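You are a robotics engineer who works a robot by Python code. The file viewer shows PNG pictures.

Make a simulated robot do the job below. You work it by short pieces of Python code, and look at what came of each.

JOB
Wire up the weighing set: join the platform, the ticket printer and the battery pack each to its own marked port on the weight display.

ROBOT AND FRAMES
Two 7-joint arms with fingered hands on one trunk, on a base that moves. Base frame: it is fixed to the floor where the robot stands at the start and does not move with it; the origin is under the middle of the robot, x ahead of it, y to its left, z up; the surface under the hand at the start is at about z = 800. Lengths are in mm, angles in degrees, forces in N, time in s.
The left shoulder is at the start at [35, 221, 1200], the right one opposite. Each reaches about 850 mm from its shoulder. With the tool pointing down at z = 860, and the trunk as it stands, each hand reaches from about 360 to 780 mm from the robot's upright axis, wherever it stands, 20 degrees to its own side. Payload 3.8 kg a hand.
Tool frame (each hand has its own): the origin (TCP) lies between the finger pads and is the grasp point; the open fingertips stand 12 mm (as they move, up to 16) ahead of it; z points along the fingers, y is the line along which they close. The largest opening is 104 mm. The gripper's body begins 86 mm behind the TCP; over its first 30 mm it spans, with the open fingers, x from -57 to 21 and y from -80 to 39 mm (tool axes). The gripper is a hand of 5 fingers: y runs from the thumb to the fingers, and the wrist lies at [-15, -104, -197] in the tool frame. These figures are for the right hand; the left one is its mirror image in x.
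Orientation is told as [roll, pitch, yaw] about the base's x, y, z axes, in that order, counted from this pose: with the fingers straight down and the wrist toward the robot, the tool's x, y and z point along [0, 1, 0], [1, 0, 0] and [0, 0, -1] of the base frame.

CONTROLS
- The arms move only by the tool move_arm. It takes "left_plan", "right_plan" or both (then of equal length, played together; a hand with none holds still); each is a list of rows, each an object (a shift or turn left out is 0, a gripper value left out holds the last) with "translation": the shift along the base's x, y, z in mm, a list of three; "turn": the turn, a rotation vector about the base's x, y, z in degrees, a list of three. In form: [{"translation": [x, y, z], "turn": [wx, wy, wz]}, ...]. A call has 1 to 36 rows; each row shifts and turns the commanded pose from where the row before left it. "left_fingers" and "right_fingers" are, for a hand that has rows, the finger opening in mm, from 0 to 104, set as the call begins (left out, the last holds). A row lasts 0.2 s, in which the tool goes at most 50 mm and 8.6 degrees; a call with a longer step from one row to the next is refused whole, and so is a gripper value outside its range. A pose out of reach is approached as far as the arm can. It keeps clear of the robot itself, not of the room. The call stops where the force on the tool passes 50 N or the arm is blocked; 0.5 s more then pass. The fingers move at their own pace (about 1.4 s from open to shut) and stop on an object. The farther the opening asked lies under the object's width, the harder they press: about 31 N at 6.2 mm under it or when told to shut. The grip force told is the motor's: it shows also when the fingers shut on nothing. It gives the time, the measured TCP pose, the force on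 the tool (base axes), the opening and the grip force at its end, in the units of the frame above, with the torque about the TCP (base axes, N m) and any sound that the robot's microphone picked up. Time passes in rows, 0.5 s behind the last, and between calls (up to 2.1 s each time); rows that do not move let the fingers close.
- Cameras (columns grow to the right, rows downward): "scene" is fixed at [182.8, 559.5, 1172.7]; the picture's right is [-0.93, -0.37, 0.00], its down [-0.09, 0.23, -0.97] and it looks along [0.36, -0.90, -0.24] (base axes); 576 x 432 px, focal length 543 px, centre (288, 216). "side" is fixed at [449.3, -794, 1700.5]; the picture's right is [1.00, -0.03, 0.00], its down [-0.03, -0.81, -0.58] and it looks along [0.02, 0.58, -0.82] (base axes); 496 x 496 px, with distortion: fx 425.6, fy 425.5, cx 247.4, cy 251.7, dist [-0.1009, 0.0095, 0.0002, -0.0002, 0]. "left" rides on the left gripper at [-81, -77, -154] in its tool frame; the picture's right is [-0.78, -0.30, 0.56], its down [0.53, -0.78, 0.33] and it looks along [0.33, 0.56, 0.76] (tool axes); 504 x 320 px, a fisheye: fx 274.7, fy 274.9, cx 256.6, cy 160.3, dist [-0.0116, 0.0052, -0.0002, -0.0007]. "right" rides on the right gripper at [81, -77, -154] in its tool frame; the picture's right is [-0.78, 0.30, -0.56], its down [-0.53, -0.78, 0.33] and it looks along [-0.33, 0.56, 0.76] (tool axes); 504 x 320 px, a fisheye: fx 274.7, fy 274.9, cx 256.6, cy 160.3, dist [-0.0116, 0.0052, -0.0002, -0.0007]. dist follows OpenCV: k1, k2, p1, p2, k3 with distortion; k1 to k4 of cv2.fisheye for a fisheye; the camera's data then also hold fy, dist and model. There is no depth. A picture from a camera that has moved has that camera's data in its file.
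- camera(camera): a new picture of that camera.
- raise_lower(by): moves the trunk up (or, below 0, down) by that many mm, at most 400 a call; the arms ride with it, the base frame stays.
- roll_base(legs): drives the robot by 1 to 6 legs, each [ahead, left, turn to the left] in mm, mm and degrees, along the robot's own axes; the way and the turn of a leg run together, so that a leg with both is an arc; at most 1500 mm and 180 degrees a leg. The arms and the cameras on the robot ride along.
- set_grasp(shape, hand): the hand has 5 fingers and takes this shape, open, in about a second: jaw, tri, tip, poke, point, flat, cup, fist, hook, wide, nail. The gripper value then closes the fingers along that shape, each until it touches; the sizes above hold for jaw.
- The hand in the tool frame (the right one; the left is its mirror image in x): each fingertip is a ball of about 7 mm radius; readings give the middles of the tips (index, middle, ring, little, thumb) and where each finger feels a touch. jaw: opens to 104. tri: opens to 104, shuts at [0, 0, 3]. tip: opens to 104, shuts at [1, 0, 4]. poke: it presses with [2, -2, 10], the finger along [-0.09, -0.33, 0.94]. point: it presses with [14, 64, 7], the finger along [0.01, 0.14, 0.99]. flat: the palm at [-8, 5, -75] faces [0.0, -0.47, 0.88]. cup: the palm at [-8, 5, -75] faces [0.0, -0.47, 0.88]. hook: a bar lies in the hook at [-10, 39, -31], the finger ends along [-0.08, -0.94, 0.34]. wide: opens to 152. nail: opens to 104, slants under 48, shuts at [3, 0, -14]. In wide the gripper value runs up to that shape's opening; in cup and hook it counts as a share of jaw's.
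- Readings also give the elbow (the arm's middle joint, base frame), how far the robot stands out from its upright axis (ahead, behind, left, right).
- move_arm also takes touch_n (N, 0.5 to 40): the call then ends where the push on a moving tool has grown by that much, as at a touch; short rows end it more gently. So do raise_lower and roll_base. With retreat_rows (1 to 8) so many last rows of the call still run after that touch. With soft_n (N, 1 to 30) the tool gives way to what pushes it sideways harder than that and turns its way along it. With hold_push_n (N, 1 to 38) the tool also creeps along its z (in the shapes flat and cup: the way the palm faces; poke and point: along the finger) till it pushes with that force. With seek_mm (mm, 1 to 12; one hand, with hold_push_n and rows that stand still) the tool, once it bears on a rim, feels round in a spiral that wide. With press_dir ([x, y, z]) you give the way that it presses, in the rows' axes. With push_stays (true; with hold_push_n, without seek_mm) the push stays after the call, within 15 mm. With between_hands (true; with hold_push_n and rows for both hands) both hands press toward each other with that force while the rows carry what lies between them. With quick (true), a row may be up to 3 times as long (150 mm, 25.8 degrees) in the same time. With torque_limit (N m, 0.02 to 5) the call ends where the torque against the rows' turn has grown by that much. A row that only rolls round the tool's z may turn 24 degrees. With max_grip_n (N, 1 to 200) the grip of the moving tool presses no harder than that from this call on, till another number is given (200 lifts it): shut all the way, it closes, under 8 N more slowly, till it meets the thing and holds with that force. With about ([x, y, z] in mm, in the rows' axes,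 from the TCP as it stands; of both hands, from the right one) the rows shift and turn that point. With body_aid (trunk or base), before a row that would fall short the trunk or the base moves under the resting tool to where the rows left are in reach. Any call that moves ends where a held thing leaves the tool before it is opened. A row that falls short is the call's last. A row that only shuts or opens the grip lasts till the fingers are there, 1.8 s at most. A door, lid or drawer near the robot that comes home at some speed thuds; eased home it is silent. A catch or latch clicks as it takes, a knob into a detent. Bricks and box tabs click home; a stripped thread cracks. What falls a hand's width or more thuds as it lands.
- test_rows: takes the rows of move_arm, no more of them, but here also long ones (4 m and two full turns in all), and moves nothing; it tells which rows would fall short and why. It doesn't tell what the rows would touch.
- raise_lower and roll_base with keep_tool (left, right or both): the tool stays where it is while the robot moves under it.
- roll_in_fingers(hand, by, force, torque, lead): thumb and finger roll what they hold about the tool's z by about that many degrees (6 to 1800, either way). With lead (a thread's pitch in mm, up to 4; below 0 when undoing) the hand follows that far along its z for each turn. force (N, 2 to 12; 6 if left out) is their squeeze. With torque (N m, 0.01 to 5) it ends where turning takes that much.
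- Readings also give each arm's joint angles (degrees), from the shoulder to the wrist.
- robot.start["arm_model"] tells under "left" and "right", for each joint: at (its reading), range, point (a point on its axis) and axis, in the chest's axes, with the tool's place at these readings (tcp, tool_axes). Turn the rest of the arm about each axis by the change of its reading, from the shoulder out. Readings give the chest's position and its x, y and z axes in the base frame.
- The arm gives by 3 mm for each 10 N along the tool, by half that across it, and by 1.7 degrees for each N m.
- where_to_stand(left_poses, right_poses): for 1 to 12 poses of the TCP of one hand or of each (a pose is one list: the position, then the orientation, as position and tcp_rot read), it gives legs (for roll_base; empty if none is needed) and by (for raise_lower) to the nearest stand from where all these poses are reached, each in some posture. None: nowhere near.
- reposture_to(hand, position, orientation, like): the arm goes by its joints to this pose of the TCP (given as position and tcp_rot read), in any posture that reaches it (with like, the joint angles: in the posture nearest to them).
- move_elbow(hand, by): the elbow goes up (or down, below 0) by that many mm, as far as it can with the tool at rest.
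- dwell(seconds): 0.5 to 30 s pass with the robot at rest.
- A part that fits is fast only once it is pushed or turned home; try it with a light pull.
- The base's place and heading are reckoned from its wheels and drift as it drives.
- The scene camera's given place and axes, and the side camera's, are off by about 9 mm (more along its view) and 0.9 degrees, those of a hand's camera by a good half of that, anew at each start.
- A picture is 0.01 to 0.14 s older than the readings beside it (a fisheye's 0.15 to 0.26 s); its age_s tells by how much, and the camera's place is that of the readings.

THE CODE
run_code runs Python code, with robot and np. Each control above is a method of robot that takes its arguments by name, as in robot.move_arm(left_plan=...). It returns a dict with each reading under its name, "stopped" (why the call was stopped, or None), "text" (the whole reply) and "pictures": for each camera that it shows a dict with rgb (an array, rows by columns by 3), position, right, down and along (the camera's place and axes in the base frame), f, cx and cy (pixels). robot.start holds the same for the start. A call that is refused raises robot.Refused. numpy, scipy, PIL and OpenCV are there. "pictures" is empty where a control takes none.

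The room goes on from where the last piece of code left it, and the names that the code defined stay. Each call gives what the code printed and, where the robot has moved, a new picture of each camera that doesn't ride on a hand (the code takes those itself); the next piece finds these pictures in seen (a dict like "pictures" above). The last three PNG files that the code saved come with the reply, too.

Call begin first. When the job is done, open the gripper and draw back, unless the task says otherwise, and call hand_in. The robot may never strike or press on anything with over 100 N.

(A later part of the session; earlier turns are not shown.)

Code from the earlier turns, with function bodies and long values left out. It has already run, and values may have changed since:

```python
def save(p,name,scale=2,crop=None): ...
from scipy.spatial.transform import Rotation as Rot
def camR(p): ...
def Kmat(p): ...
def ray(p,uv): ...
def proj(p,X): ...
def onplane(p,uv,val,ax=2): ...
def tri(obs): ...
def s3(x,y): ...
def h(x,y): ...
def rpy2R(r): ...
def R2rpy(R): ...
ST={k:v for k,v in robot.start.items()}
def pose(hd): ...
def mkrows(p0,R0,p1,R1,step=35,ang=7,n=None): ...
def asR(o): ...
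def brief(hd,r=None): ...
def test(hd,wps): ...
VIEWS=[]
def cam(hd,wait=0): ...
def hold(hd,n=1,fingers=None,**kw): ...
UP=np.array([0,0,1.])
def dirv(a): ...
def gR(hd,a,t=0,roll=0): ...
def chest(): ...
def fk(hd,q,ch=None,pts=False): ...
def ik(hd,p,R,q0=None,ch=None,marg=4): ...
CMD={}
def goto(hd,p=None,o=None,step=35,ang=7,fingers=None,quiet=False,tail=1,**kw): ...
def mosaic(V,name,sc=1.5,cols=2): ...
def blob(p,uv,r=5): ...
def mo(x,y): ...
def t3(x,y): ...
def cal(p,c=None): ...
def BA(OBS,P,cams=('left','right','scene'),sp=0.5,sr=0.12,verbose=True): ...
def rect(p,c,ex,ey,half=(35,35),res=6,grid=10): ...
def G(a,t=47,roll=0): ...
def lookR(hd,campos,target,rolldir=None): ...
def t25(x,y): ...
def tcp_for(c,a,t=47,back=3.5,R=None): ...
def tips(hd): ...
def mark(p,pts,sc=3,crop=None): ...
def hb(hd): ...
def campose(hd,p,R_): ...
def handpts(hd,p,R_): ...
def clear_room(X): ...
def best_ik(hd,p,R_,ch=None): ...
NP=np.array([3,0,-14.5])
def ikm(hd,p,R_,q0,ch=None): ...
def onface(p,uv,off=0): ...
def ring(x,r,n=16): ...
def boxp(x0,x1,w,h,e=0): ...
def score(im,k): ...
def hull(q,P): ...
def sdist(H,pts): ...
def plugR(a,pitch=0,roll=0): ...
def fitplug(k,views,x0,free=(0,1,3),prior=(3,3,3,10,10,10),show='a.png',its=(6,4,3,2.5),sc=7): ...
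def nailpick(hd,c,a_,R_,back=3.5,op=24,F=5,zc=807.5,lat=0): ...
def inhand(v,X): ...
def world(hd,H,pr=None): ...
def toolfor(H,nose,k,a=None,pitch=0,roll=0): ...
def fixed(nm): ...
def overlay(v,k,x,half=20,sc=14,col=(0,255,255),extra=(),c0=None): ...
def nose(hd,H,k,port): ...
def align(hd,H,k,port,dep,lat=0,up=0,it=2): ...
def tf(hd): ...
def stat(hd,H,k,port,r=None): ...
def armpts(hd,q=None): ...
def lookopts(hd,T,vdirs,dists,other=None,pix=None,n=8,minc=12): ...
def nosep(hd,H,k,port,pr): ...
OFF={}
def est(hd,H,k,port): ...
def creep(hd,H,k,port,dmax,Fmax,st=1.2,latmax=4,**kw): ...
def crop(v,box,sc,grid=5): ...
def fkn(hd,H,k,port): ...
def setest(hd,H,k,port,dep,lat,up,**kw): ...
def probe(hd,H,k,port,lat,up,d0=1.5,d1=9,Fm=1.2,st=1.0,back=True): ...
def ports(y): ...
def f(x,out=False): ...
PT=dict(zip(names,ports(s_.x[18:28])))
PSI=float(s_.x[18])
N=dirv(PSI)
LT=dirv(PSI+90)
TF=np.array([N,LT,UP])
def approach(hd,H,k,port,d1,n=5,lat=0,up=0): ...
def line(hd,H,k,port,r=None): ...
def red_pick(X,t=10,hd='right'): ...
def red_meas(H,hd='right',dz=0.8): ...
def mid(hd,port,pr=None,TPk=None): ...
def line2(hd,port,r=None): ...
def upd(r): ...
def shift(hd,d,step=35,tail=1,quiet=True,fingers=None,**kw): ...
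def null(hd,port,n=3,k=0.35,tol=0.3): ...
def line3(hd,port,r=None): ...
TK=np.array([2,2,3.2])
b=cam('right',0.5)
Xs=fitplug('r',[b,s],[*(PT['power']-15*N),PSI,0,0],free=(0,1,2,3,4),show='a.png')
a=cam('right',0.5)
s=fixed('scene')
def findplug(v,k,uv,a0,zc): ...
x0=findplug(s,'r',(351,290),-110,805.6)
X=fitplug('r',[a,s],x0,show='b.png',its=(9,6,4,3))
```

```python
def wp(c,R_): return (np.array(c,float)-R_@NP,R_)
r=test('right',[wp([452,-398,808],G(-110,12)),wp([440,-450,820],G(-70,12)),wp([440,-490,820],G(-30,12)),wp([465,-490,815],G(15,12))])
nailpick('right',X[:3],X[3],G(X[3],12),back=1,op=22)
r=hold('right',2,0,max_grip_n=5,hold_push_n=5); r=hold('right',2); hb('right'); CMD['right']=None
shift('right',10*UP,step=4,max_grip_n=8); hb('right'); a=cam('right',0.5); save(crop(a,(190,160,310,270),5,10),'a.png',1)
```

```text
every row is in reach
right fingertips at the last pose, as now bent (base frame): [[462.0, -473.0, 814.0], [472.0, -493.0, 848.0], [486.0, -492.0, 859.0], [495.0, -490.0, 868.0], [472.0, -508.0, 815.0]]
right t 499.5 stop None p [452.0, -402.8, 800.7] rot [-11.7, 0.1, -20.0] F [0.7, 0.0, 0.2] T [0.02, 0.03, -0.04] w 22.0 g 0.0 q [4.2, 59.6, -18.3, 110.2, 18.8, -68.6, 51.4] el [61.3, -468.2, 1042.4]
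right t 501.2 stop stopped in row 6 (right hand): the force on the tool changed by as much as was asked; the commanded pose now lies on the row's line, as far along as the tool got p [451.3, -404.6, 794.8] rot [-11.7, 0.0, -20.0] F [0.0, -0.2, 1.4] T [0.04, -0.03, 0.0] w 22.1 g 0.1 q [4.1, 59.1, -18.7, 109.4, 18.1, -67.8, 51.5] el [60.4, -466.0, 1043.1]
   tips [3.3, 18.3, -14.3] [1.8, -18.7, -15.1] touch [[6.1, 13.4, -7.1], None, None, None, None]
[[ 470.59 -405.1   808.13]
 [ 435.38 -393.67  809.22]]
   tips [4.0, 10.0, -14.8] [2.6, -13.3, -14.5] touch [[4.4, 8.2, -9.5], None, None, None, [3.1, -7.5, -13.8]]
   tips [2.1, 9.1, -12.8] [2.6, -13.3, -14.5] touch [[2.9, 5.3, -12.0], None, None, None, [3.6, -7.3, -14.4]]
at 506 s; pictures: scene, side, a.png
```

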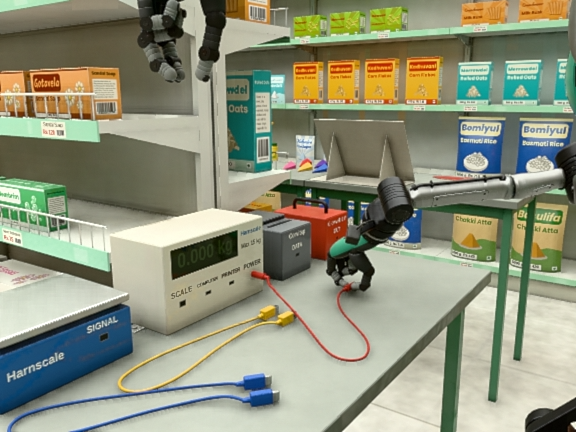

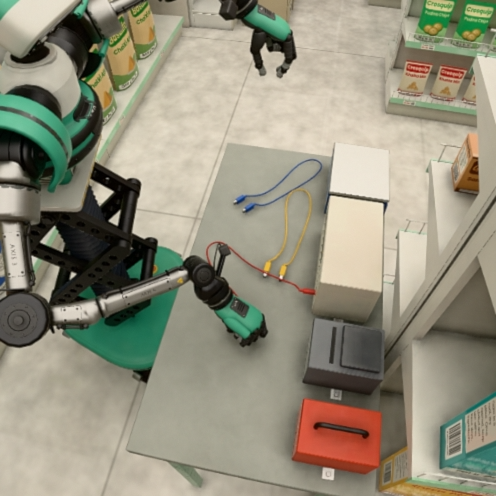

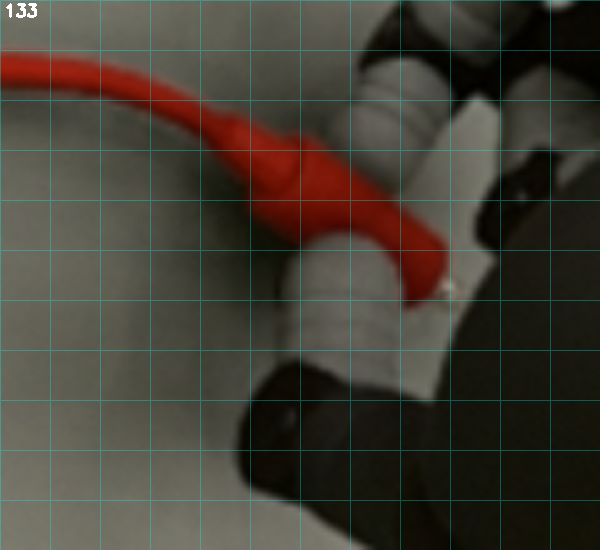

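```python
for c,a_ in(([440,-460,817],-75),([440,-500,817],-35),([465,-500,816],12)):
    r=goto('right',*wp(c,G(a_,12)),step=12,ang=5,tail=0); hb('right')
    if r['stopped']: break
a=cam('right',0.5)
if not r['stopped']:
    r=shift('right',-14*UP,step=2,touch_n=2,tail=0,quiet=False); hb('right')
    hold('right',4,26); CMD['right']=None; shift('right',50*UP,step=10)
b=cam('right',0.5); mosaic([a,b],'a.png',1.5)
```

```text
right t 507.6 stop None p [439.4, -464.0, 800.2] rot [-12.1, 0.3, 15.2] F [0.5, -0.3, -0.7] T [-0.02, 0.03, -0.01] w 6.2 g 8.2 q [-11.2, 87.2, -16.1, 102.4, 54.9, -23.8, 15.2] el [52.5, -513.6, 1172.5]
   tips [2.1, 9.1, -12.8] [2.6, -13.3, -14.5] touch [[3.3, 5.6, -12.0], None, None, None, [2.2, -7.6, -14.2]]
right t 509.8 stop None p [445.7, -503.0, 799.9] rot [-12.1, -0.1, 54.8] F [-0.1, 0.6, -1.5] T [0.01, 0.0, 0.0] w 6.3 g 7.5 q [2.8, 72.0, -12.3, 77.2, 112.2, -50.8, -86.3] el [62.1, -496.3, 1103.0]
   tips [5.1, 9.5, -12.8] [2.6, -13.3, -14.5] touch [[4.6, 4.2, -11.9], None, None, None, [3.8, -7.0, -14.2]]
right t 512.4 stop None p [470.4, -497.5, 799.2] rot [-11.9, 0.3, 102.0] F [0.0, 1.4, 0.0] T [-0.03, 0.0, 0.02] w 6.0 g 8.3 q [50.5, 49.5, -31.0, 32.8, 91.9, -95.4, -135.8] el [197.0, -435.1, 1077.3]
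   tips [4.2, 9.0, -13.9] [4.0, -13.6, -15.2] touch [[3.8, 4.1, -11.8], None, None, None, [3.7, -7.5, -12.9]]
right t 514.3 stop stopped in row 4 (right hand): the force on the tool changed by as much as was asked; the commanded pose now lies on the row's line, as far along as the tool got p [471.5, -497.1, 796.3] rot [-11.9, 0.3, 101.7] F [-0.5, 0.5, 0.0] T [-0.01, -0.03, 0.0] w 6.1 g 7.8 q [51.3, 48.8, -31.3, 31.0, 91.3, -95.2, -136.7] el [198.7, -428.8, 1076.4]
   tips [4.2, 9.0, -13.9] [4.3, -13.1, -14.4] touch [[4.7, 4.3, -12.5], None, None, None, [3.8, -8.0, -13.2]]
at 518 s; pictures: scene, side, a.png
```

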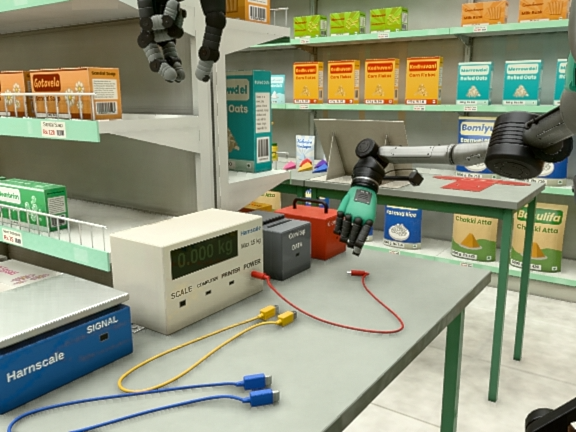

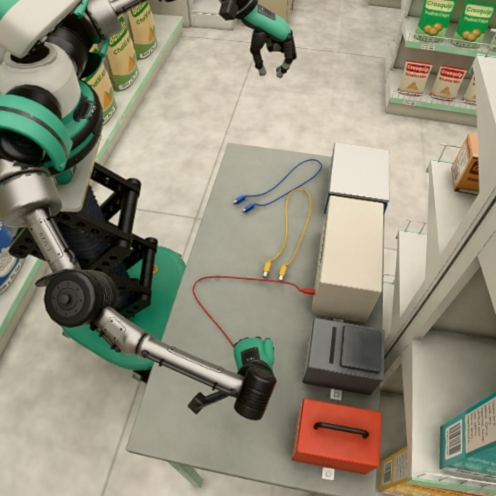

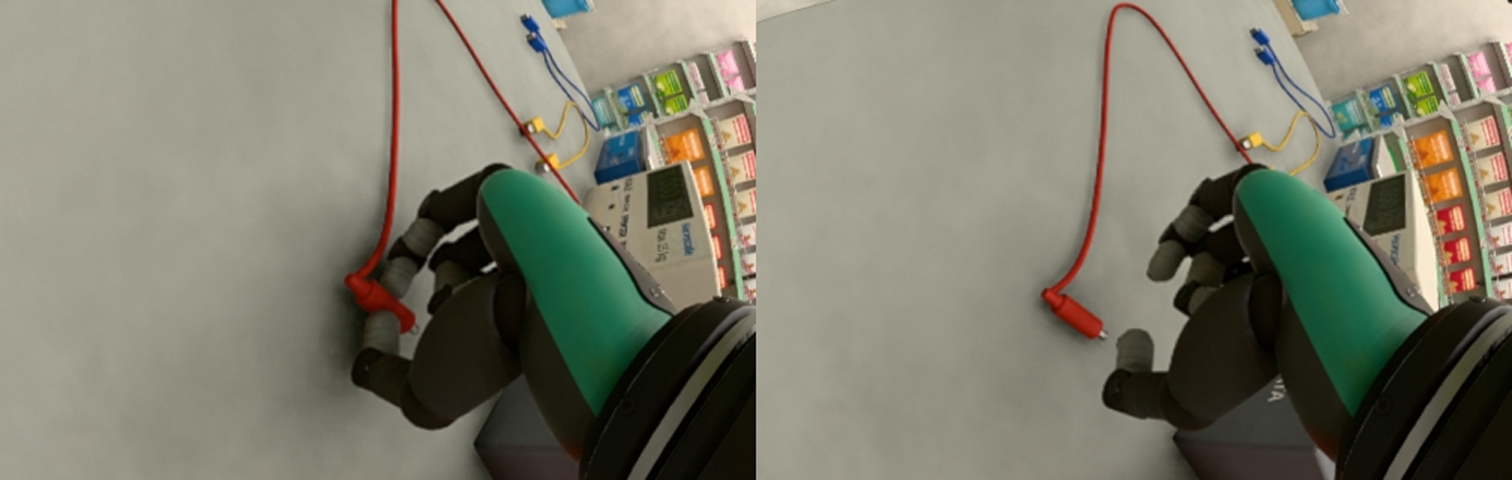

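```python
goto('right',[460,-500,890],[0,0,45],quiet=True); goto('right',[450,-560,900],[0,-15,-10]); v1=cam('right',0.5)
goto('right',[480,-650,880],gR('right',55,22)); v2=cam('right',0.5)
goto('right',[470,-620,860],gR('right',10,25)); v3=cam('right',0.5)
goto('right',[462,-505,860],gR('right',8,12)); v4=cam('right',0.5); s=fixed('scene')
def portobs(v,k):
    u0=proj(cal(v),PT[k]); u=blob(v,u0,7 if k not in('power','out') else 4); return u,TF@(onface(v,u)-PT[k])
for v in(v1,v2,v3,v4):
    for k in('data','out'):
        u0=proj(cal(v),PT[k])
        if 8<u0[0]<496 and 8<u0[1]<312: print(v['id'],k,u0,*portobs(v,k))
X=fitplug('r',[v4,s],findplug(s,'r',(358,273),8,805.6),show='b.png',its=(9,6,4,3)); mosaic([v1,v2,v3,v4],'a.png')
```

```text
right t 522.7 stop None p [450.5, -561.8, 896.9] rot [-0.3, -15.2, -9.9] F [-0.2, -0.6, 0.3] T [0.03, 0.03, -0.01] w 26.4 g 0.1 q [5.6, 109.9, -43.2, 100.7, 147.0, 7.2, -36.2] el [56.2, -504.9, 1285.1]
right t 525.0 stop None p [477.8, -653.4, 878.5] rot [21.8, -0.3, -34.8] F [-0.3, 0.3, 0.0] T [0.0, -0.01, 0.02] w 26.4 g 0.1 q [-31.3, 99.7, 0.5, 66.8, 146.8, -22.5, -10.3] el [92.8, -508.0, 1207.9]
right t 528.0 stop None p [469.0, -620.9, 859.5] rot [25.0, 0.0, -79.9] F [0.8, 1.1, 0.2] T [0.01, 0.0, 0.0] w 26.4 g 0.0 q [-29.1, 83.2, 14.7, 92.9, 37.5, -49.7, 113.8] el [45.1, -514.0, 1148.8]
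right t 530.0 stop None p [461.4, -504.9, 860.3] rot [12.0, -0.4, -81.7] F [-0.1, -0.7, 0.2] T [0.02, 0.01, -0.03] w 26.4 g 0.1 q [-39.6, 109.3, 14.2, 106.3, 50.8, -64.2, 133.9] el [135.0, -496.1, 1236.0]
136 data [151.12  85.97] [149.85  85.22] [ 0.    1.7  -0.21]
136 out [268.39 172.58] [267.12 181.94] [  0.    -8.88 -12.8 ]
137 data [ 35.01 146.64] [ 33.21 146.86] [-0.    2.68 -0.58]
137 out [193.84 155.28] [191.67 155.58] [ 0.    1.97 -0.71]
138 data [ 18.97 290.93] [ 18.72 292.55] [ 0.    1.89 -1.58]
138 out [165.91 163.24] [165.58 164.76] [ 0.    0.61 -1.72]
139 data [ 80.33 164.54] [ 81.18 164.08] [-0.   -0.77 -0.22]
139 out [226.3   72.48] [226.58  72.  ] [-0.   -0.12  0.66]
fit [ 464.32 -502.95  805.6    10.44    0.      0.  ] bias -0.15 n [60, 55]
at 530 s; pictures: scene, side, b.png, a.png
```

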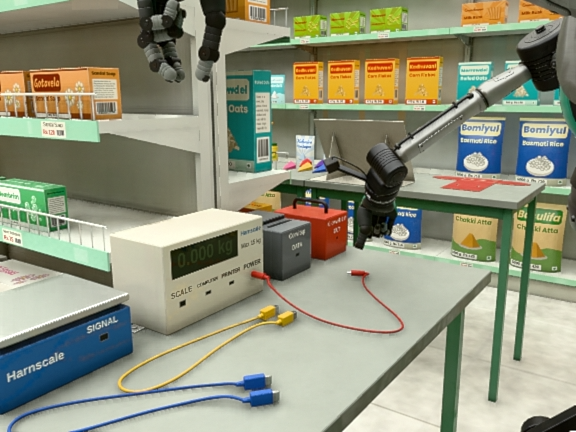

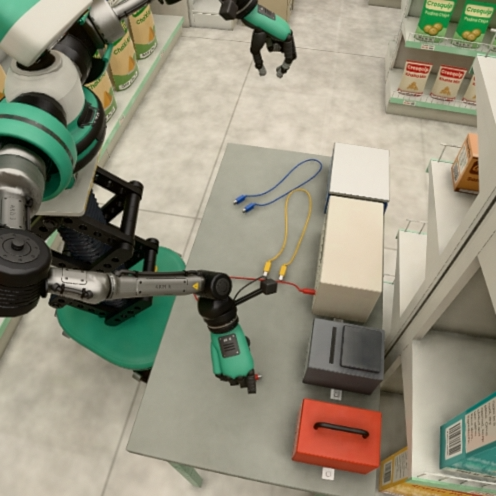

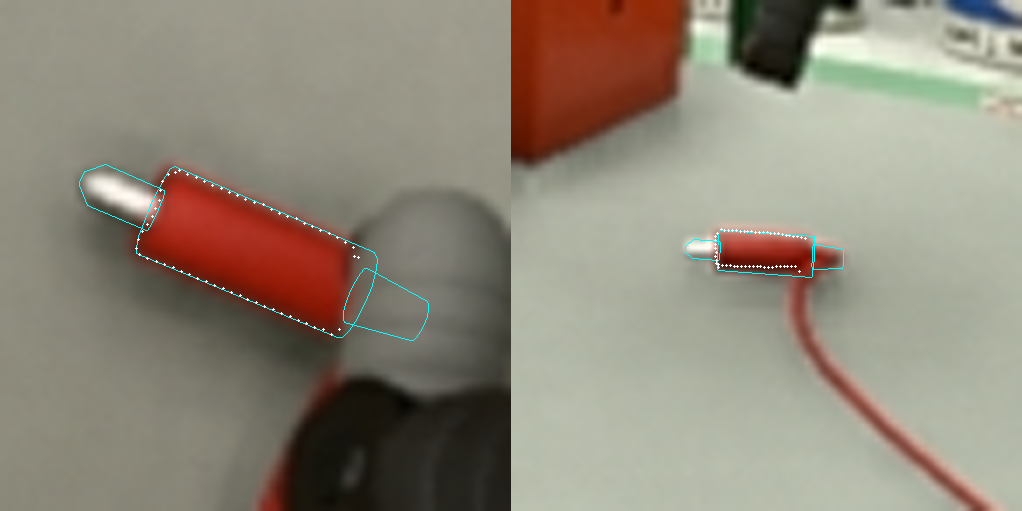

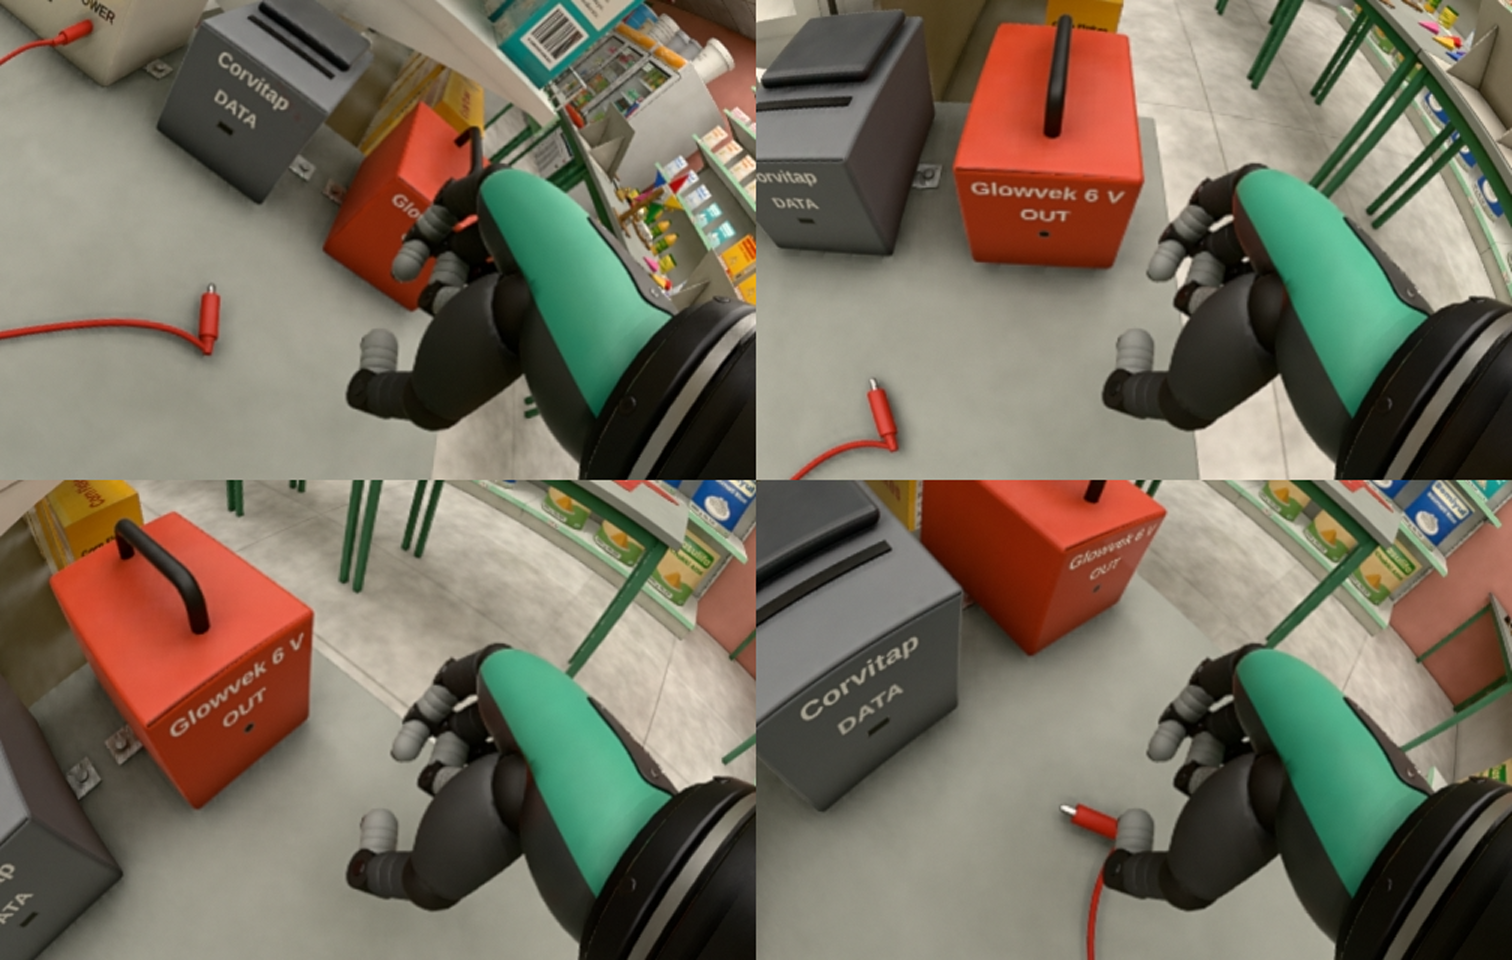

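```python
def nailpick(hd,c,a_,R_,back=3.5,op=24,zc=807.5,lat=0,k='r',X=None,TPk=None):
    NPh=np.array([3 if hd=='right' else -3,-1.0+lat,-14.5]) if TPk is None else TPk
    pp=np.array([c[0],c[1],zc])-back*dirv(a_)-R_@NPh
    goto(hd,pp+[0,0,30],R_,fingers=op,step=20,quiet=True,tail=2)
    e1=(pose(hd)[0]+fk(hd,ST[hd+'_joint angles'])[0])/2-CMD[hd][0]
    r=shift(hd,-12*UP,step=8,tail=2,touch_n=3)
    if r['stopped']: print('STOP',r['stopped']); return False
    e2=(pose(hd)[0]+fk(hd,ST[hd+'_joint angles'])[0])/2-CMD[hd][0]; e=(e1+e2)/2; print('offset',e1,e2)
    CMD[hd]=(CMD[hd][0]+e,CMD[hd][1])
    r=goto(hd,pp+[0,0,7],R_,step=8,touch_n=3)
    if r['stopped']: return False
    r=goto(hd,pp+[0,0,-5],R_,step=1.5,touch_n=2.2,tail=0); hb(hd); print(tips(hd)[[0,4]]); return True
H=red_pick(X)
p,R_=toolfor(H,PT['out']-70*N-20*UP,'r'); goto('right',p,R_,step=12,ang=4); hb('right')
p,R_=toolfor(H,PT['out']-55*N,'r'); goto('right',p,R_,step=10); hb('right')
H=red_meas(H); v=VIEWS[-2]; print(portobs(v,'out'),nose('right',H,'r','out')); save(v,'b.png',2)
```

```text
offset [ 0.08 -0.2  -1.36] [-0.49 -0.37 -1.24]
right t 533.6 stop None p [459.9, -503.6, 800.8] rot [9.9, -0.2, -79.1] F [0.4, 0.5, 0.4] T [-0.03, 0.04, -0.01] w 22.7 g 0.0 q [-56.3, 117.3, 17.6, 99.2, 49.2, -55.0, 140.9] el [179.6, -475.5, 1230.7]
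right t 535.5 stop stopped in row 7 (right hand): the force on the tool changed by as much as was asked; the commanded pose now lies on the row's line, as far along as the tool got p [461.6, -505.6, 793.0] rot [9.9, -0.1, -79.1] F [0.8, -0.1, 1.0] T [0.04, 0.03, 0.0] w 22.1 g 0.0 q [-58.3, 118.1, 18.3, 98.0, 49.1, -53.9, 141.6] el [179.0, -476.2, 1227.3]
   tips [3.0, 17.4, -13.8] [1.7, -19.3, -15.0] touch [None, None, None, None, [-1.6, -20.0, -8.1]]
[[ 465.46 -522.55  807.14]
 [ 457.06 -486.79  808.04]]
   tips [3.7, 10.5, -14.2] [2.8, -12.7, -16.1] touch [[2.6, 7.3, -12.0], None, None, None, [2.2, -7.7, -12.9]]
fit [ 462.34 -504.58  805.6    17.9     0.      0.  ] bias -0.11 n [54]
[  2.25   0.46 -12.4 ]
   tips [4.4, 8.9, -12.5] [2.9, -12.4, -14.7] touch [[2.7, 4.2, -13.1], None, None, None, [2.9, -8.2, -12.7]]
right t 541.9 stop None p [456.5, -601.6, 807.0] rot [9.8, -0.1, -109.9] F [0.5, 0.3, -1.6] T [0.01, -0.03, -0.01] w 5.9 g 3.5 q [-66.3, 123.9, 21.3, 75.4, 76.0, -58.9, 142.0] el [207.8, -456.6, 1223.1]
   tips [3.3, 9.4, -12.6] [2.9, -12.4, -14.7] touch [[3.1, 4.0, -12.7], None, None, None, [2.3, -7.8, -12.8]]
right t 542.8 stop None p [470.7, -604.5, 827.0] rot [9.7, -0.2, -109.8] F [0.5, 0.8, -0.2] T [0.01, 0.01, 0.03] w 5.9 g 3.0 q [-65.1, 124.7, 22.4, 73.2, 78.2, -60.6, 138.4] el [209.9, -454.8, 1227.4]
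   tips [3.3, 9.4, -12.6] [2.9, -12.4, -14.7] touch [[3.0, 3.4, -13.4], None, None, None, [3.1, -7.8, -13.5]]
fit [ 475.2  -604.19  840.5   -13.4    -0.3     0.04] bias -0.35 n [53]
[  6.26  -1.93 -12.53]
(array([157.11, 160.82]), array([  0.  , -36.72, -78.24])) [-52.34   1.33  -4.16  -0.82  -0.3    0.04]
at 543 s; pictures: scene, side, a.png, b.png
```

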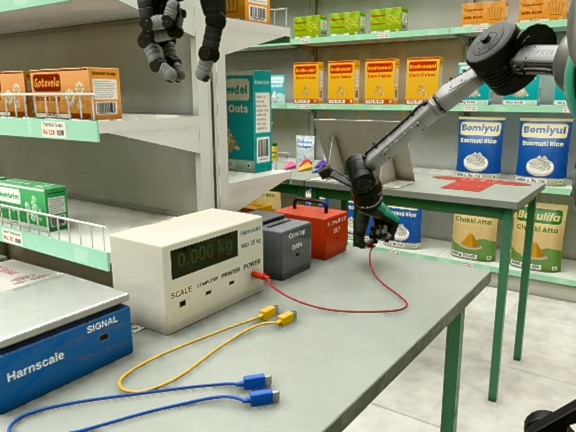

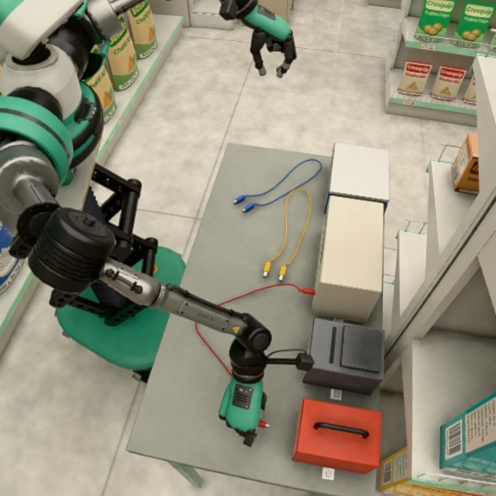

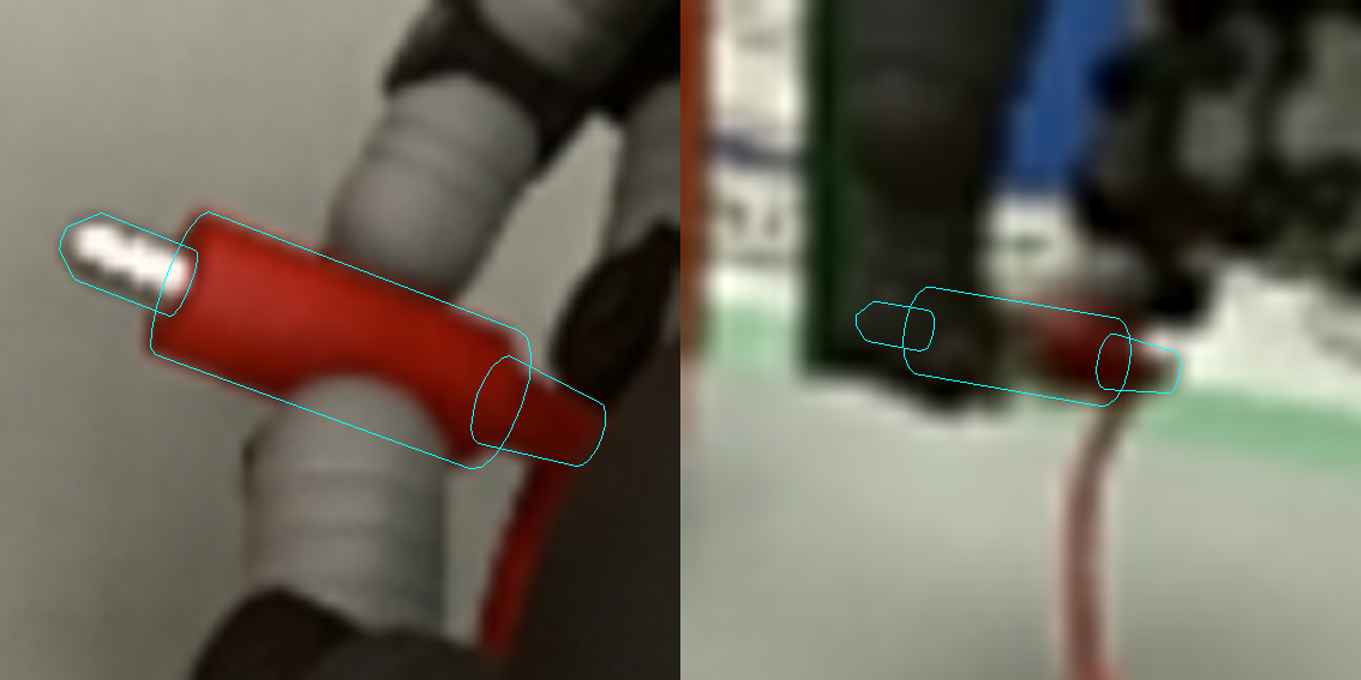

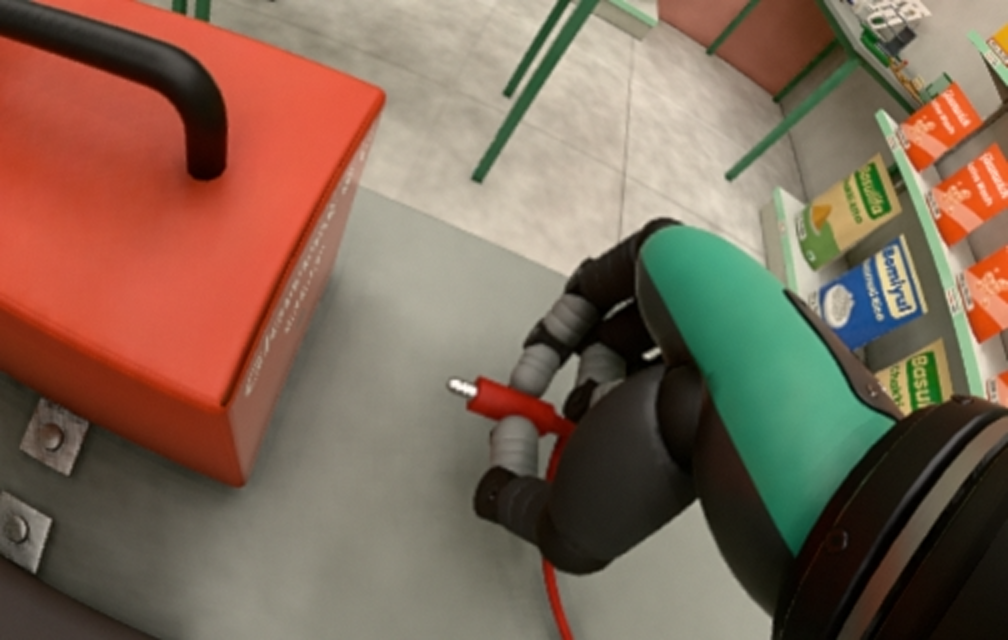

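```python
r=upd(robot.move_elbow(hand='right',by=-200)); brief('right'); hb('right')
CMD['right']=None
shift('right',-35*N+3*UP,step=12,tail=2)
v=cam('right',0.5); s=fixed('scene'); X0=world('right',H)
Xa=fitplug('r',[v],X0,free=(0,1,3),show=None); H=inhand(v,Xa); print(H[0])
print(portobs(v,'out'),nose('right',H,'r','out'),fkn('right',H,'r','out'))
mosaic([overlay(v,None,Xa,40,7,extra=[PT['out']],c0=PT['out']),overlay(s,'r',Xa,20,14)[:567,:567]],'a.png',1.2)
```

```text
>> right hand out of reach, approached as far as the arm can: row 1
right t 543.7 stop None p [470.6, -604.7, 827.0] rot [9.7, -0.3, -109.8] F [0.1, -0.4, 0.0] T [0.0, 0.02, 0.0] w 5.9 g 3.6 q [-65.1, 124.7, 22.4, 73.2, 78.1, -60.5, 138.5] el [209.9, -454.8, 1227.4]
   tips [3.3, 9.4, -12.6] [2.9, -12.4, -14.7] touch [[2.7, 3.9, -13.5], None, None, None, [2.4, -7.5, -13.1]]
fit [ 439.24 -598.14  842.6   -13.43   -0.3     0.04] bias -0.27 n [53]
[  3.48  -0.76 -13.  ]
(array([ 99.82, 140.93]), array([ 0.  , -1.48, -4.41])) [-88.75  -0.61  -2.06  -0.84  -0.3    0.04] [-89.8   -1.19  -1.17]
at 546 s; pictures: scene, side, a.png
```

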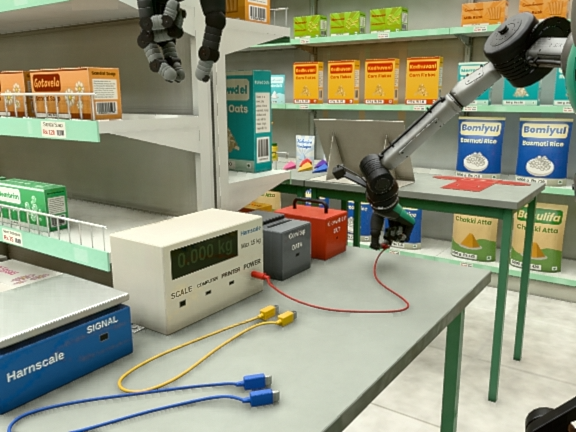

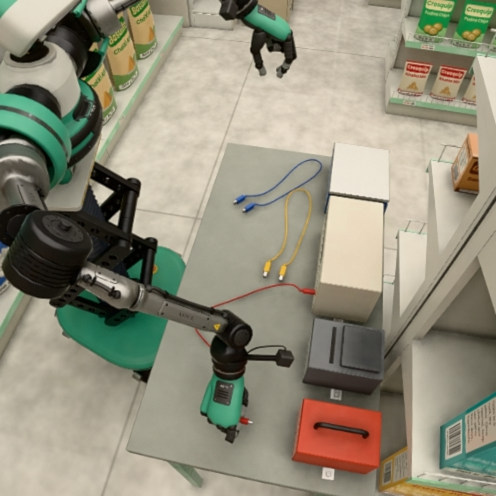

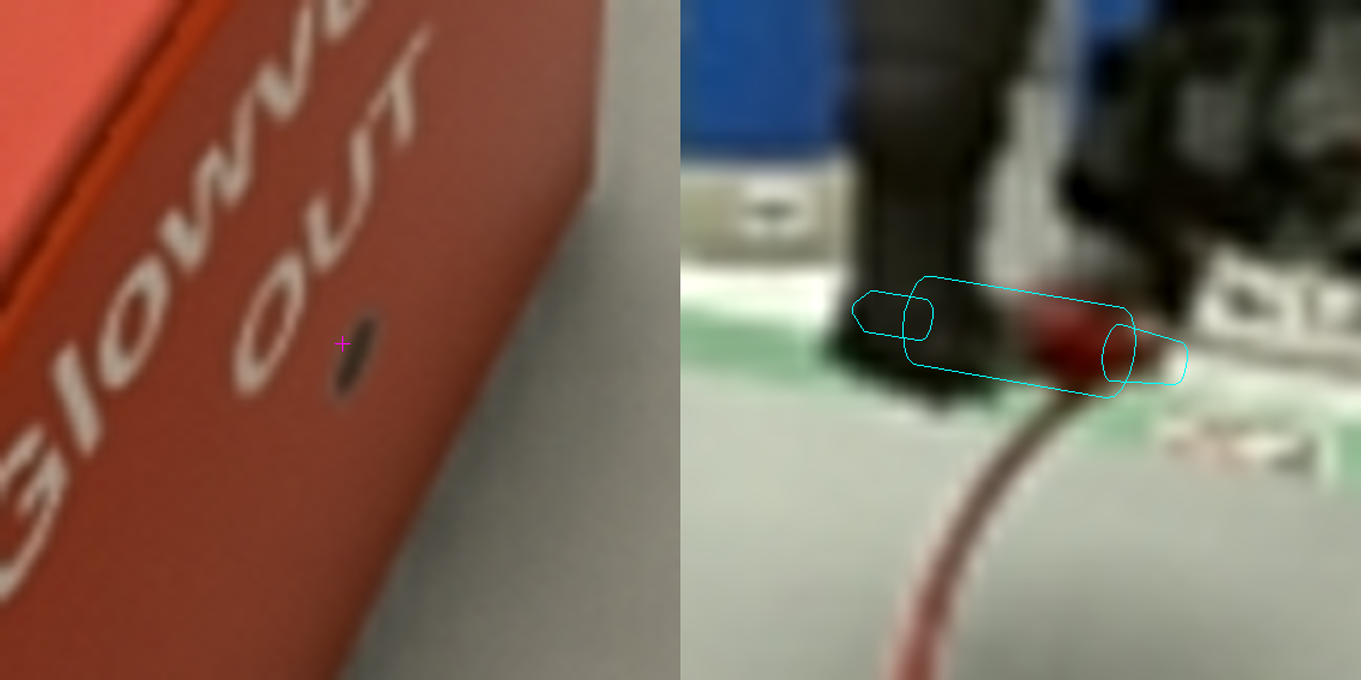

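```python
NOM={}
for hd in('left','right'):
    C_=np.array([v['R'].T@(v['position']-v['tcp']) for v in VIEWS if v['hand']==hd]); Rs=Rot.from_matrix([v['R'].T@camR(v) for v in VIEWS if v['hand']==hd])
    NOM[hd]=(np.median(C_,0),Rs.mean().as_matrix()); print(hd,NOM[hd][0],C_.std(0),np.degrees((Rs*Rs.mean().inv()).as_rotvec().std(0)))
    if hd=='right': print(C_[-8:])
def rigid(v,pr=None):
    c,M=NOM[v['hand']]
    if pr is None:
        Rc=camR(v)@M.T; pc=v['position']-Rc@c; L_=[(v['tcp'],v['R']),(pc,Rc)]+([v['fk']]*2 if 'fk' in v else [])
        pr=(np.mean([l[0] for l in L_],0),Rot.from_matrix([l[1] for l in L_]).mean().as_matrix())
    v['tcp'],v['R']=pr; v['position']=pr[0]+pr[1]@c; v['right'],v['down'],v['along']=(pr[1]@M).T; return v
def cam(hd,wait=0):
    if wait: upd(robot.dwell(seconds=wait))
    p=robot.camera(camera=hd)['pictures'][hd]; p['tcp'],p['R']=pose(hd); p['hand']=hd; p['fk']=fk(hd,ST[hd+'_joint angles'])
    p['id']=len(VIEWS); VIEWS.append(p); return rigid(p)
for vv in(VIEWS[-4],VIEWS[-2]):
    vv=rigid(dict(vv)); Xa=fitplug('r',[vv],world('right',H,(vv['tcp'],vv['R'])),free=(0,1,3),show=None); print(inhand(vv,Xa)[0])
```

```text
left [ -80.36  -77.4  -153.98] [0.91 1.12 0.89] [0.05 0.1  0.04]
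right [  81.26  -76.79 -154.77] [0.83 0.94 0.91] [0.08 0.08 0.08]
[[  80.89  -76.67 -155.33]
 [  82.05  -77.63 -156.34]
 [  83.28  -78.87 -154.94]
 [  80.65  -77.38 -154.51]
 [  81.55  -75.64 -154.03]
 [  79.25  -75.37 -154.08]
 [  82.36  -76.73 -155.65]
 [  80.4   -76.58 -157.1 ]]
fit [ 474.85 -603.78  840.93  -13.4    -0.28    0.09] bias -0.4 n [52]
[  5.33  -2.05 -12.69]
fit [ 440.91 -597.44  843.69  -13.43   -0.31    0.03] bias -0.38 n [52]
[  5.43  -2.09 -12.68]
at 546 s; pictures: none, as the robot has not moved
```

```python
H=inhand(vv,Xa)
def portlat(v,k):
    u0=proj(cal(v),PT[k]); u=blob(v,u0,7 if k not in('power','out') else 5); return TF@(onplane(cal(v),u,PT[k][2])-PT[k])
OFF['right']=np.zeros(3)
for i in range(3):
    v=cam('right',0.5); pl=portlat(v,'out'); n=nosep('right',H,'r','out',(v['tcp'],v['R'])); print('port',pl,'nose',n,'nose-port lat',n[1]-pl[1],'cmd',nosep('right',H,'r','out',CMD['right']))
    shift('right',5*N,tail=1)
approach('right',H,'r','out',-20,n=4); H2=H
v=cam('right',0.5); Xa=fitplug('r',[v],world('right',H,(v['tcp'],v['R'])),free=(0,1,3),show=None); H=inhand(v,Xa); print(H[0]); hb('right')
s=fixed('scene'); mosaic([overlay(v,'r',Xa,40,7),overlay(s,'r',Xa,20,14,extra=[PT['out']])[:567,:567]],'a.png',1.2); brief('right')
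```

```text
port [-1.43  0.68  0.  ] nose [-87.53   0.16  -1.04] nose-port lat -0.5146853155348188 cmd [-88.25   1.56  -1.26]
port [-1.37 -0.05  0.  ] nose [-82.23   0.12  -1.14] nose-port lat 0.17768913189732027 cmd [-83.25   1.56  -1.26]
port [-0.75  0.07  0.  ] nose [-77.13   0.86  -0.36] nose-port lat 0.7958631514448615 cmd [-78.25   1.56  -1.26]
   >> right hand out of reach, approached as far as the arm can: row 1 (row 1: joint 1, 2 at its end (1 is at the shoulder); short by 9.0 mm and 0.0 degrees)
reading-cmd [-0.59 -0.85  2.45] [3.36 0.16 0.63] fk-cmd [-0.9  -0.62  2.94] [4.3  0.49 0.87]
est [-20.75   0.82   1.43]
fit [ 498.32 -609.25  846.34  -10.48   -0.23    0.05] bias -0.42 n [53]
[  4.34  -2.34 -12.87]
   tips [3.3, 9.4, -12.6] [2.9, -12.4, -14.7] touch [[2.8, 3.5, -13.6], None, None, None, [1.9, -9.0, -12.7]]
right t 553.5 stop None p [496.9, -611.2, 832.5] rot [9.8, -0.3, -109.9] F [1.0, -0.2, -0.7] T [0.03, -0.01, -0.01] w 5.5 g 3.5 q [-66.0, 144.4, -1.5, 64.6, 109.1, -45.4, 132.0] el [268.2, -391.8, 1248.7]
at 554 s; pictures: scene, side, a.png
```

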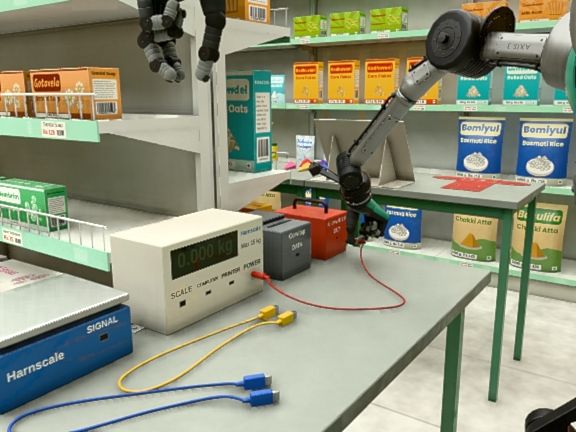

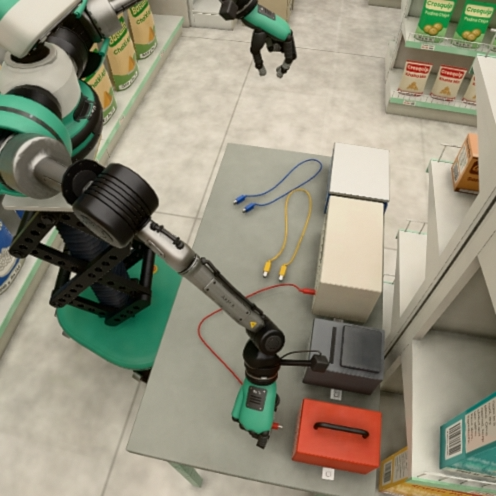

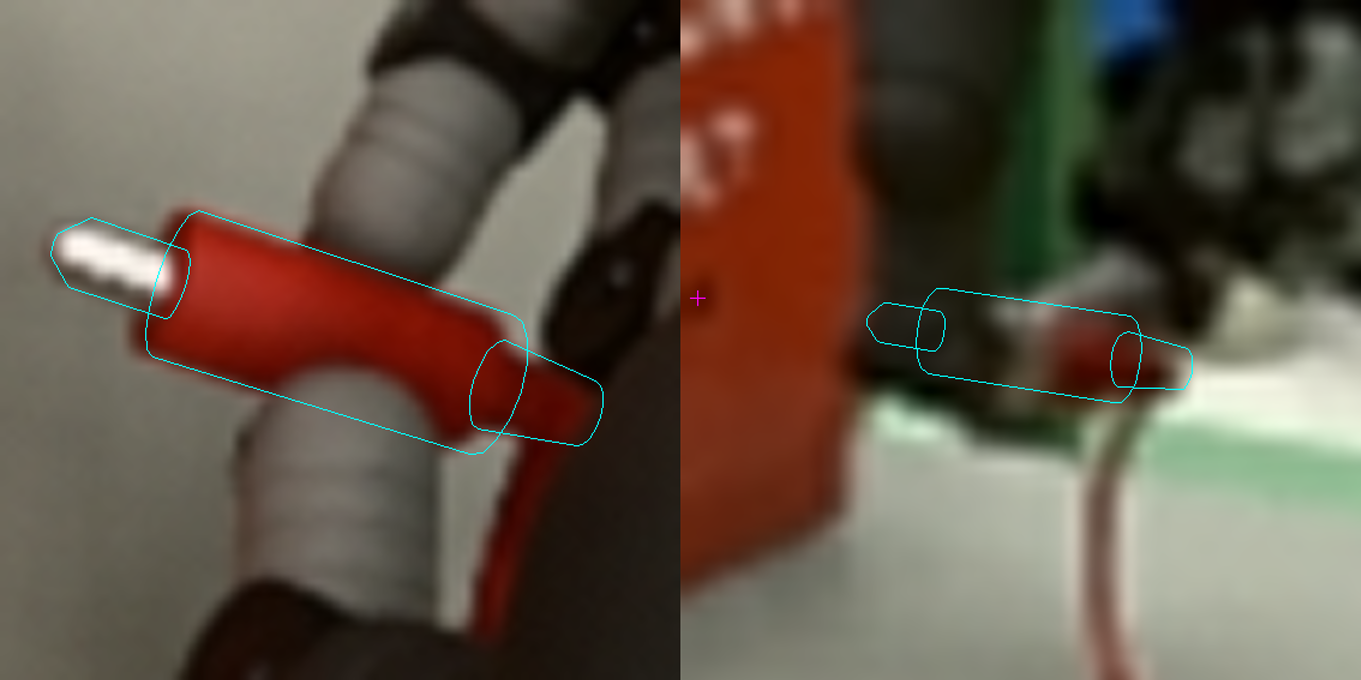

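```python
shift('right',-35*N-25*UP+10*LT,step=12,tail=1)
r=shift('right',-22*UP,step=2,touch_n=2,tail=0,quiet=False); hb('right')
hold('right',4,24); CMD['right']=None; shift('right',60*UP,step=12)
p,R_=pose('right')
for q0 in([30,35,0,80,-10,-95,100],[15,50,0,90,20,-90,110]):
    print(ikm('right',p,R_,q0), ikm('right',PT['out']-10*N-gR('right',PSI,10)@NP,gR('right',PSI,10),q0))
```

```text
>> right hand out of reach, approached as far as the arm can: row 8 (row 8: joint 1 at its end (1 is at the shoulder); short by 4.0 mm and 0.0 degrees)
right t 556.6 stop None p [465.3, -597.8, 800.3] rot [10.6, -0.4, -109.9] F [0.0, 0.6, -0.5] T [0.0, -0.01, -0.02] w 5.9 g 5.3 q [-63.6, 140.3, 0.5, 74.4, 94.8, -44.9, 144.9] el [258.4, -404.5, 1242.9]
   tips [3.3, 9.4, -12.6] [2.9, -12.4, -14.7] touch [[4.1, 4.8, -13.2], None, None, None, [1.9, -6.6, -14.4]]
(25, array([ 34.,  13.,  31.,  80., -38., -90.,  72.]), array([ 191., -301.,  961.])) (25, array([ 44.,  35.,  -3.,  51.,  -7., -81.,  89.]), array([ 207., -387., 1026.]))
(25, array([ 45.,  69., -50.,  80.,  38., -90., 123.]), array([ 130., -486., 1113.])) (25, array([ 45.,  42., -18.,  51.,   6., -81.,  95.]), array([ 200., -409., 1043.]))
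at 560 s; pictures: scene, side
```

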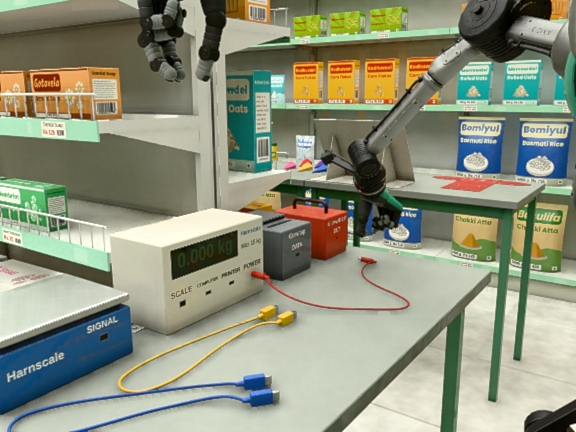

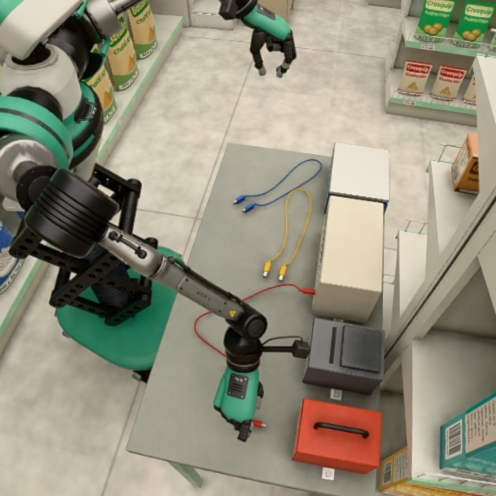

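```python
goto('right',[420,-560,1040],[0,0,-70])
q,e=ik('right',np.array([420,-560,1060.]),rpy2R([0,0,-40]),[20,60,0,110,30,-95,50],marg=10); print(q,e)
r=upd(robot.reposture_to(hand='right',position=[420,-560,1060],orientation=[0,0,-40],like=[float(x) for x in q])); CMD['right']=None; brief('right')
goto('right',[450,-590,940],[5,0,-70])
```

```text
right t 562.1 stop None p [419.4, -557.0, 1040.9] rot [0.4, -0.1, -69.9] F [0.3, 0.1, 0.6] T [0.03, -0.01, 0.03] w 23.8 g 0.0 q [1.2, 132.5, -20.0, 107.9, 85.0, -54.4, 95.5] el [77.1, -444.6, 1386.6]
[ 10.15  56.07  31.54 108.22  38.28 -99.76  28.56] 0.00020495650983354505
right t 565.0 stop None p [420.4, -561.1, 1059.5] rot [0.0, -0.1, -40.0] F [-0.3, -0.5, -0.2] T [-0.04, 0.01, 0.02] w 23.8 g 0.0 q [-0.5, 64.1, 34.8, 108.2, 46.2, -93.7, 35.1] el [47.1, -492.5, 1083.8]
right t 566.5 stop None p [449.1, -589.6, 940.3] rot [4.9, 0.3, -70.1] F [0.2, -0.2, 0.2] T [0.01, 0.0, 0.04] w 23.8 g 0.0 q [6.1, 58.3, 14.2, 97.9, 26.7, -88.6, 66.5] el [66.6, -470.5, 1051.4]
at 566 s; pictures: scene, side
```

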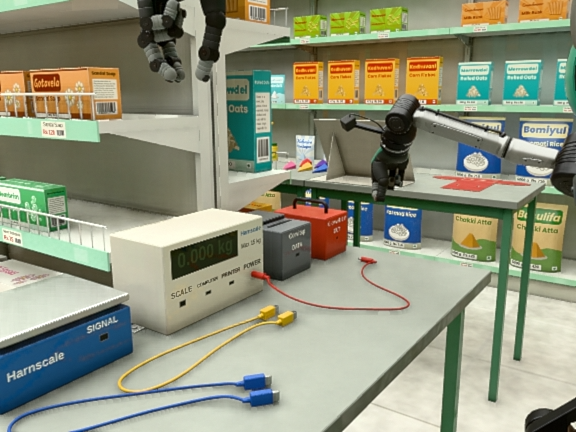

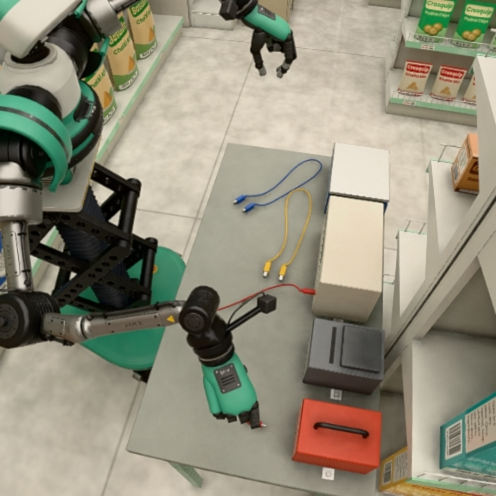

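```python
goto('right',[452,-600,850],gR('right',-10,12)); v=cam('right',0.5); s=fixed('scene')
X=fitplug('r',[v,s],findplug(s,'r',(368,261),-12,805.6),show='b.png',its=(9,6,4,3)); print(portlat(v,'out'))
H=red_pick(X)
p,R_=toolfor(H,PT['out']-80*N,'r'); goto('right',p,R_,step=10); hb('right')
def meas(hd,H,k,port,dz=0,show=True,look=False):
    v=cam(hd,0.5); pr=(v['tcp'],v['R']); X0=world(hd,H,pr); X0[2]+=dz
    Xa=fitplug(k,[v],X0,free=(0,1,3),show=None); H=inhand(v,Xa); print('H',H[0],'nose',nosep(hd,H,k,port,pr),'port',portlat(v,port) if look else ''); hb(hd)
    if show: s=fixed('scene'); mosaic([overlay(v,k,Xa,40,7),overlay(s,k,Xa,20,14,extra=[PT[port]])[:567,:567]],'a.png',1.2)
    return H
H=meas('right',H,'r','out',dz=0.8,look=True)
```

```text
right t 568.0 stop None p [451.8, -600.8, 852.0] rot [12.2, 0.0, -100.0] F [-0.5, -0.7, -0.1] T [0.0, 0.0, -0.01] w 23.8 g 0.1 q [12.8, 47.3, 4.4, 87.3, 8.7, -90.6, 95.8] el [90.9, -438.9, 1010.5]
fit [ 468.63 -597.92  805.6   -14.88    0.      0.  ] bias -0.11 n [61, 52]
[-1.08 -0.41  0.  ]
offset [-1.06  2.4   0.93] [-0.24  1.8   1.35]
right t 571.4 stop None p [465.1, -600.9, 798.8] rot [10.0, 0.3, -104.7] F [-0.3, -0.3, -0.2] T [0.01, 0.0, 0.03] w 23.1 g 0.0 q [20.7, 42.2, -2.2, 74.4, 3.5, -87.7, 99.1] el [121.9, -419.1, 997.1]
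right t 573.1 stop stopped in row 6 (right hand): the force on the tool changed by as much as was asked; the commanded pose now lies on the row's line, as far along as the tool got p [465.7, -598.4, 793.5] rot [10.0, 0.2, -104.7] F [0.0, -0.6, -0.1] T [-0.03, 0.0, 0.02] w 23.2 g 0.1 q [20.8, 41.8, -2.5, 73.5, 3.1, -86.9, 99.4] el [125.5, -414.9, 997.2]
   tips [2.1, 18.8, -13.5] [2.3, -19.3, -15.7] touch [[0.9, 19.4, -7.5], None, None, None, None]
[[ 460.65 -616.56  807.09]
 [ 470.14 -579.67  809.43]]
   tips [3.0, 9.4, -13.6] [3.3, -13.1, -16.1] touch [[1.8, 6.8, -12.3], None, None, None, [0.6, -7.6, -11.9]]
fit [ 467.8  -598.18  805.6   -13.22    0.      0.  ] bias -0.04 n [54]
[  3.95  -0.36 -12.64]
   tips [3.2, 9.3, -13.1] [2.3, -12.9, -15.0] touch [[3.0, 5.2, -12.3], None, None, None, [2.3, -6.8, -13.9]]
right t 578.3 stop None p [445.2, -600.1, 827.7] rot [10.0, 0.2, -104.1] F [-0.5, 0.5, -1.2] T [0.02, 0.01, 0.03] w 7.0 g 3.3 q [15.2, 44.7, 2.6, 82.9, 5.8, -92.0, 97.7] el [101.2, -428.9, 1003.8]
   tips [3.2, 9.3, -13.1] [2.3, -12.9, -15.0] touch [[3.3, 4.2, -13.9], None, None, None, [1.8, -7.1, -14.4]]
fit [ 448.86 -599.24  842.    -11.77   -0.16    0.04] bias -0.32 n [53]
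H [  4.51  -1.66 -13.35] nose [-79.12   1.11  -2.61] port [-1.14  0.13  0.  ]
   tips [3.2, 9.3, -13.1] [2.3, -12.9, -15.0] touch [[2.8, 4.6, -13.4], None, None, None, [2.0, -6.7, -13.1]]
at 579 s; pictures: scene, side, b.png, a.png
```

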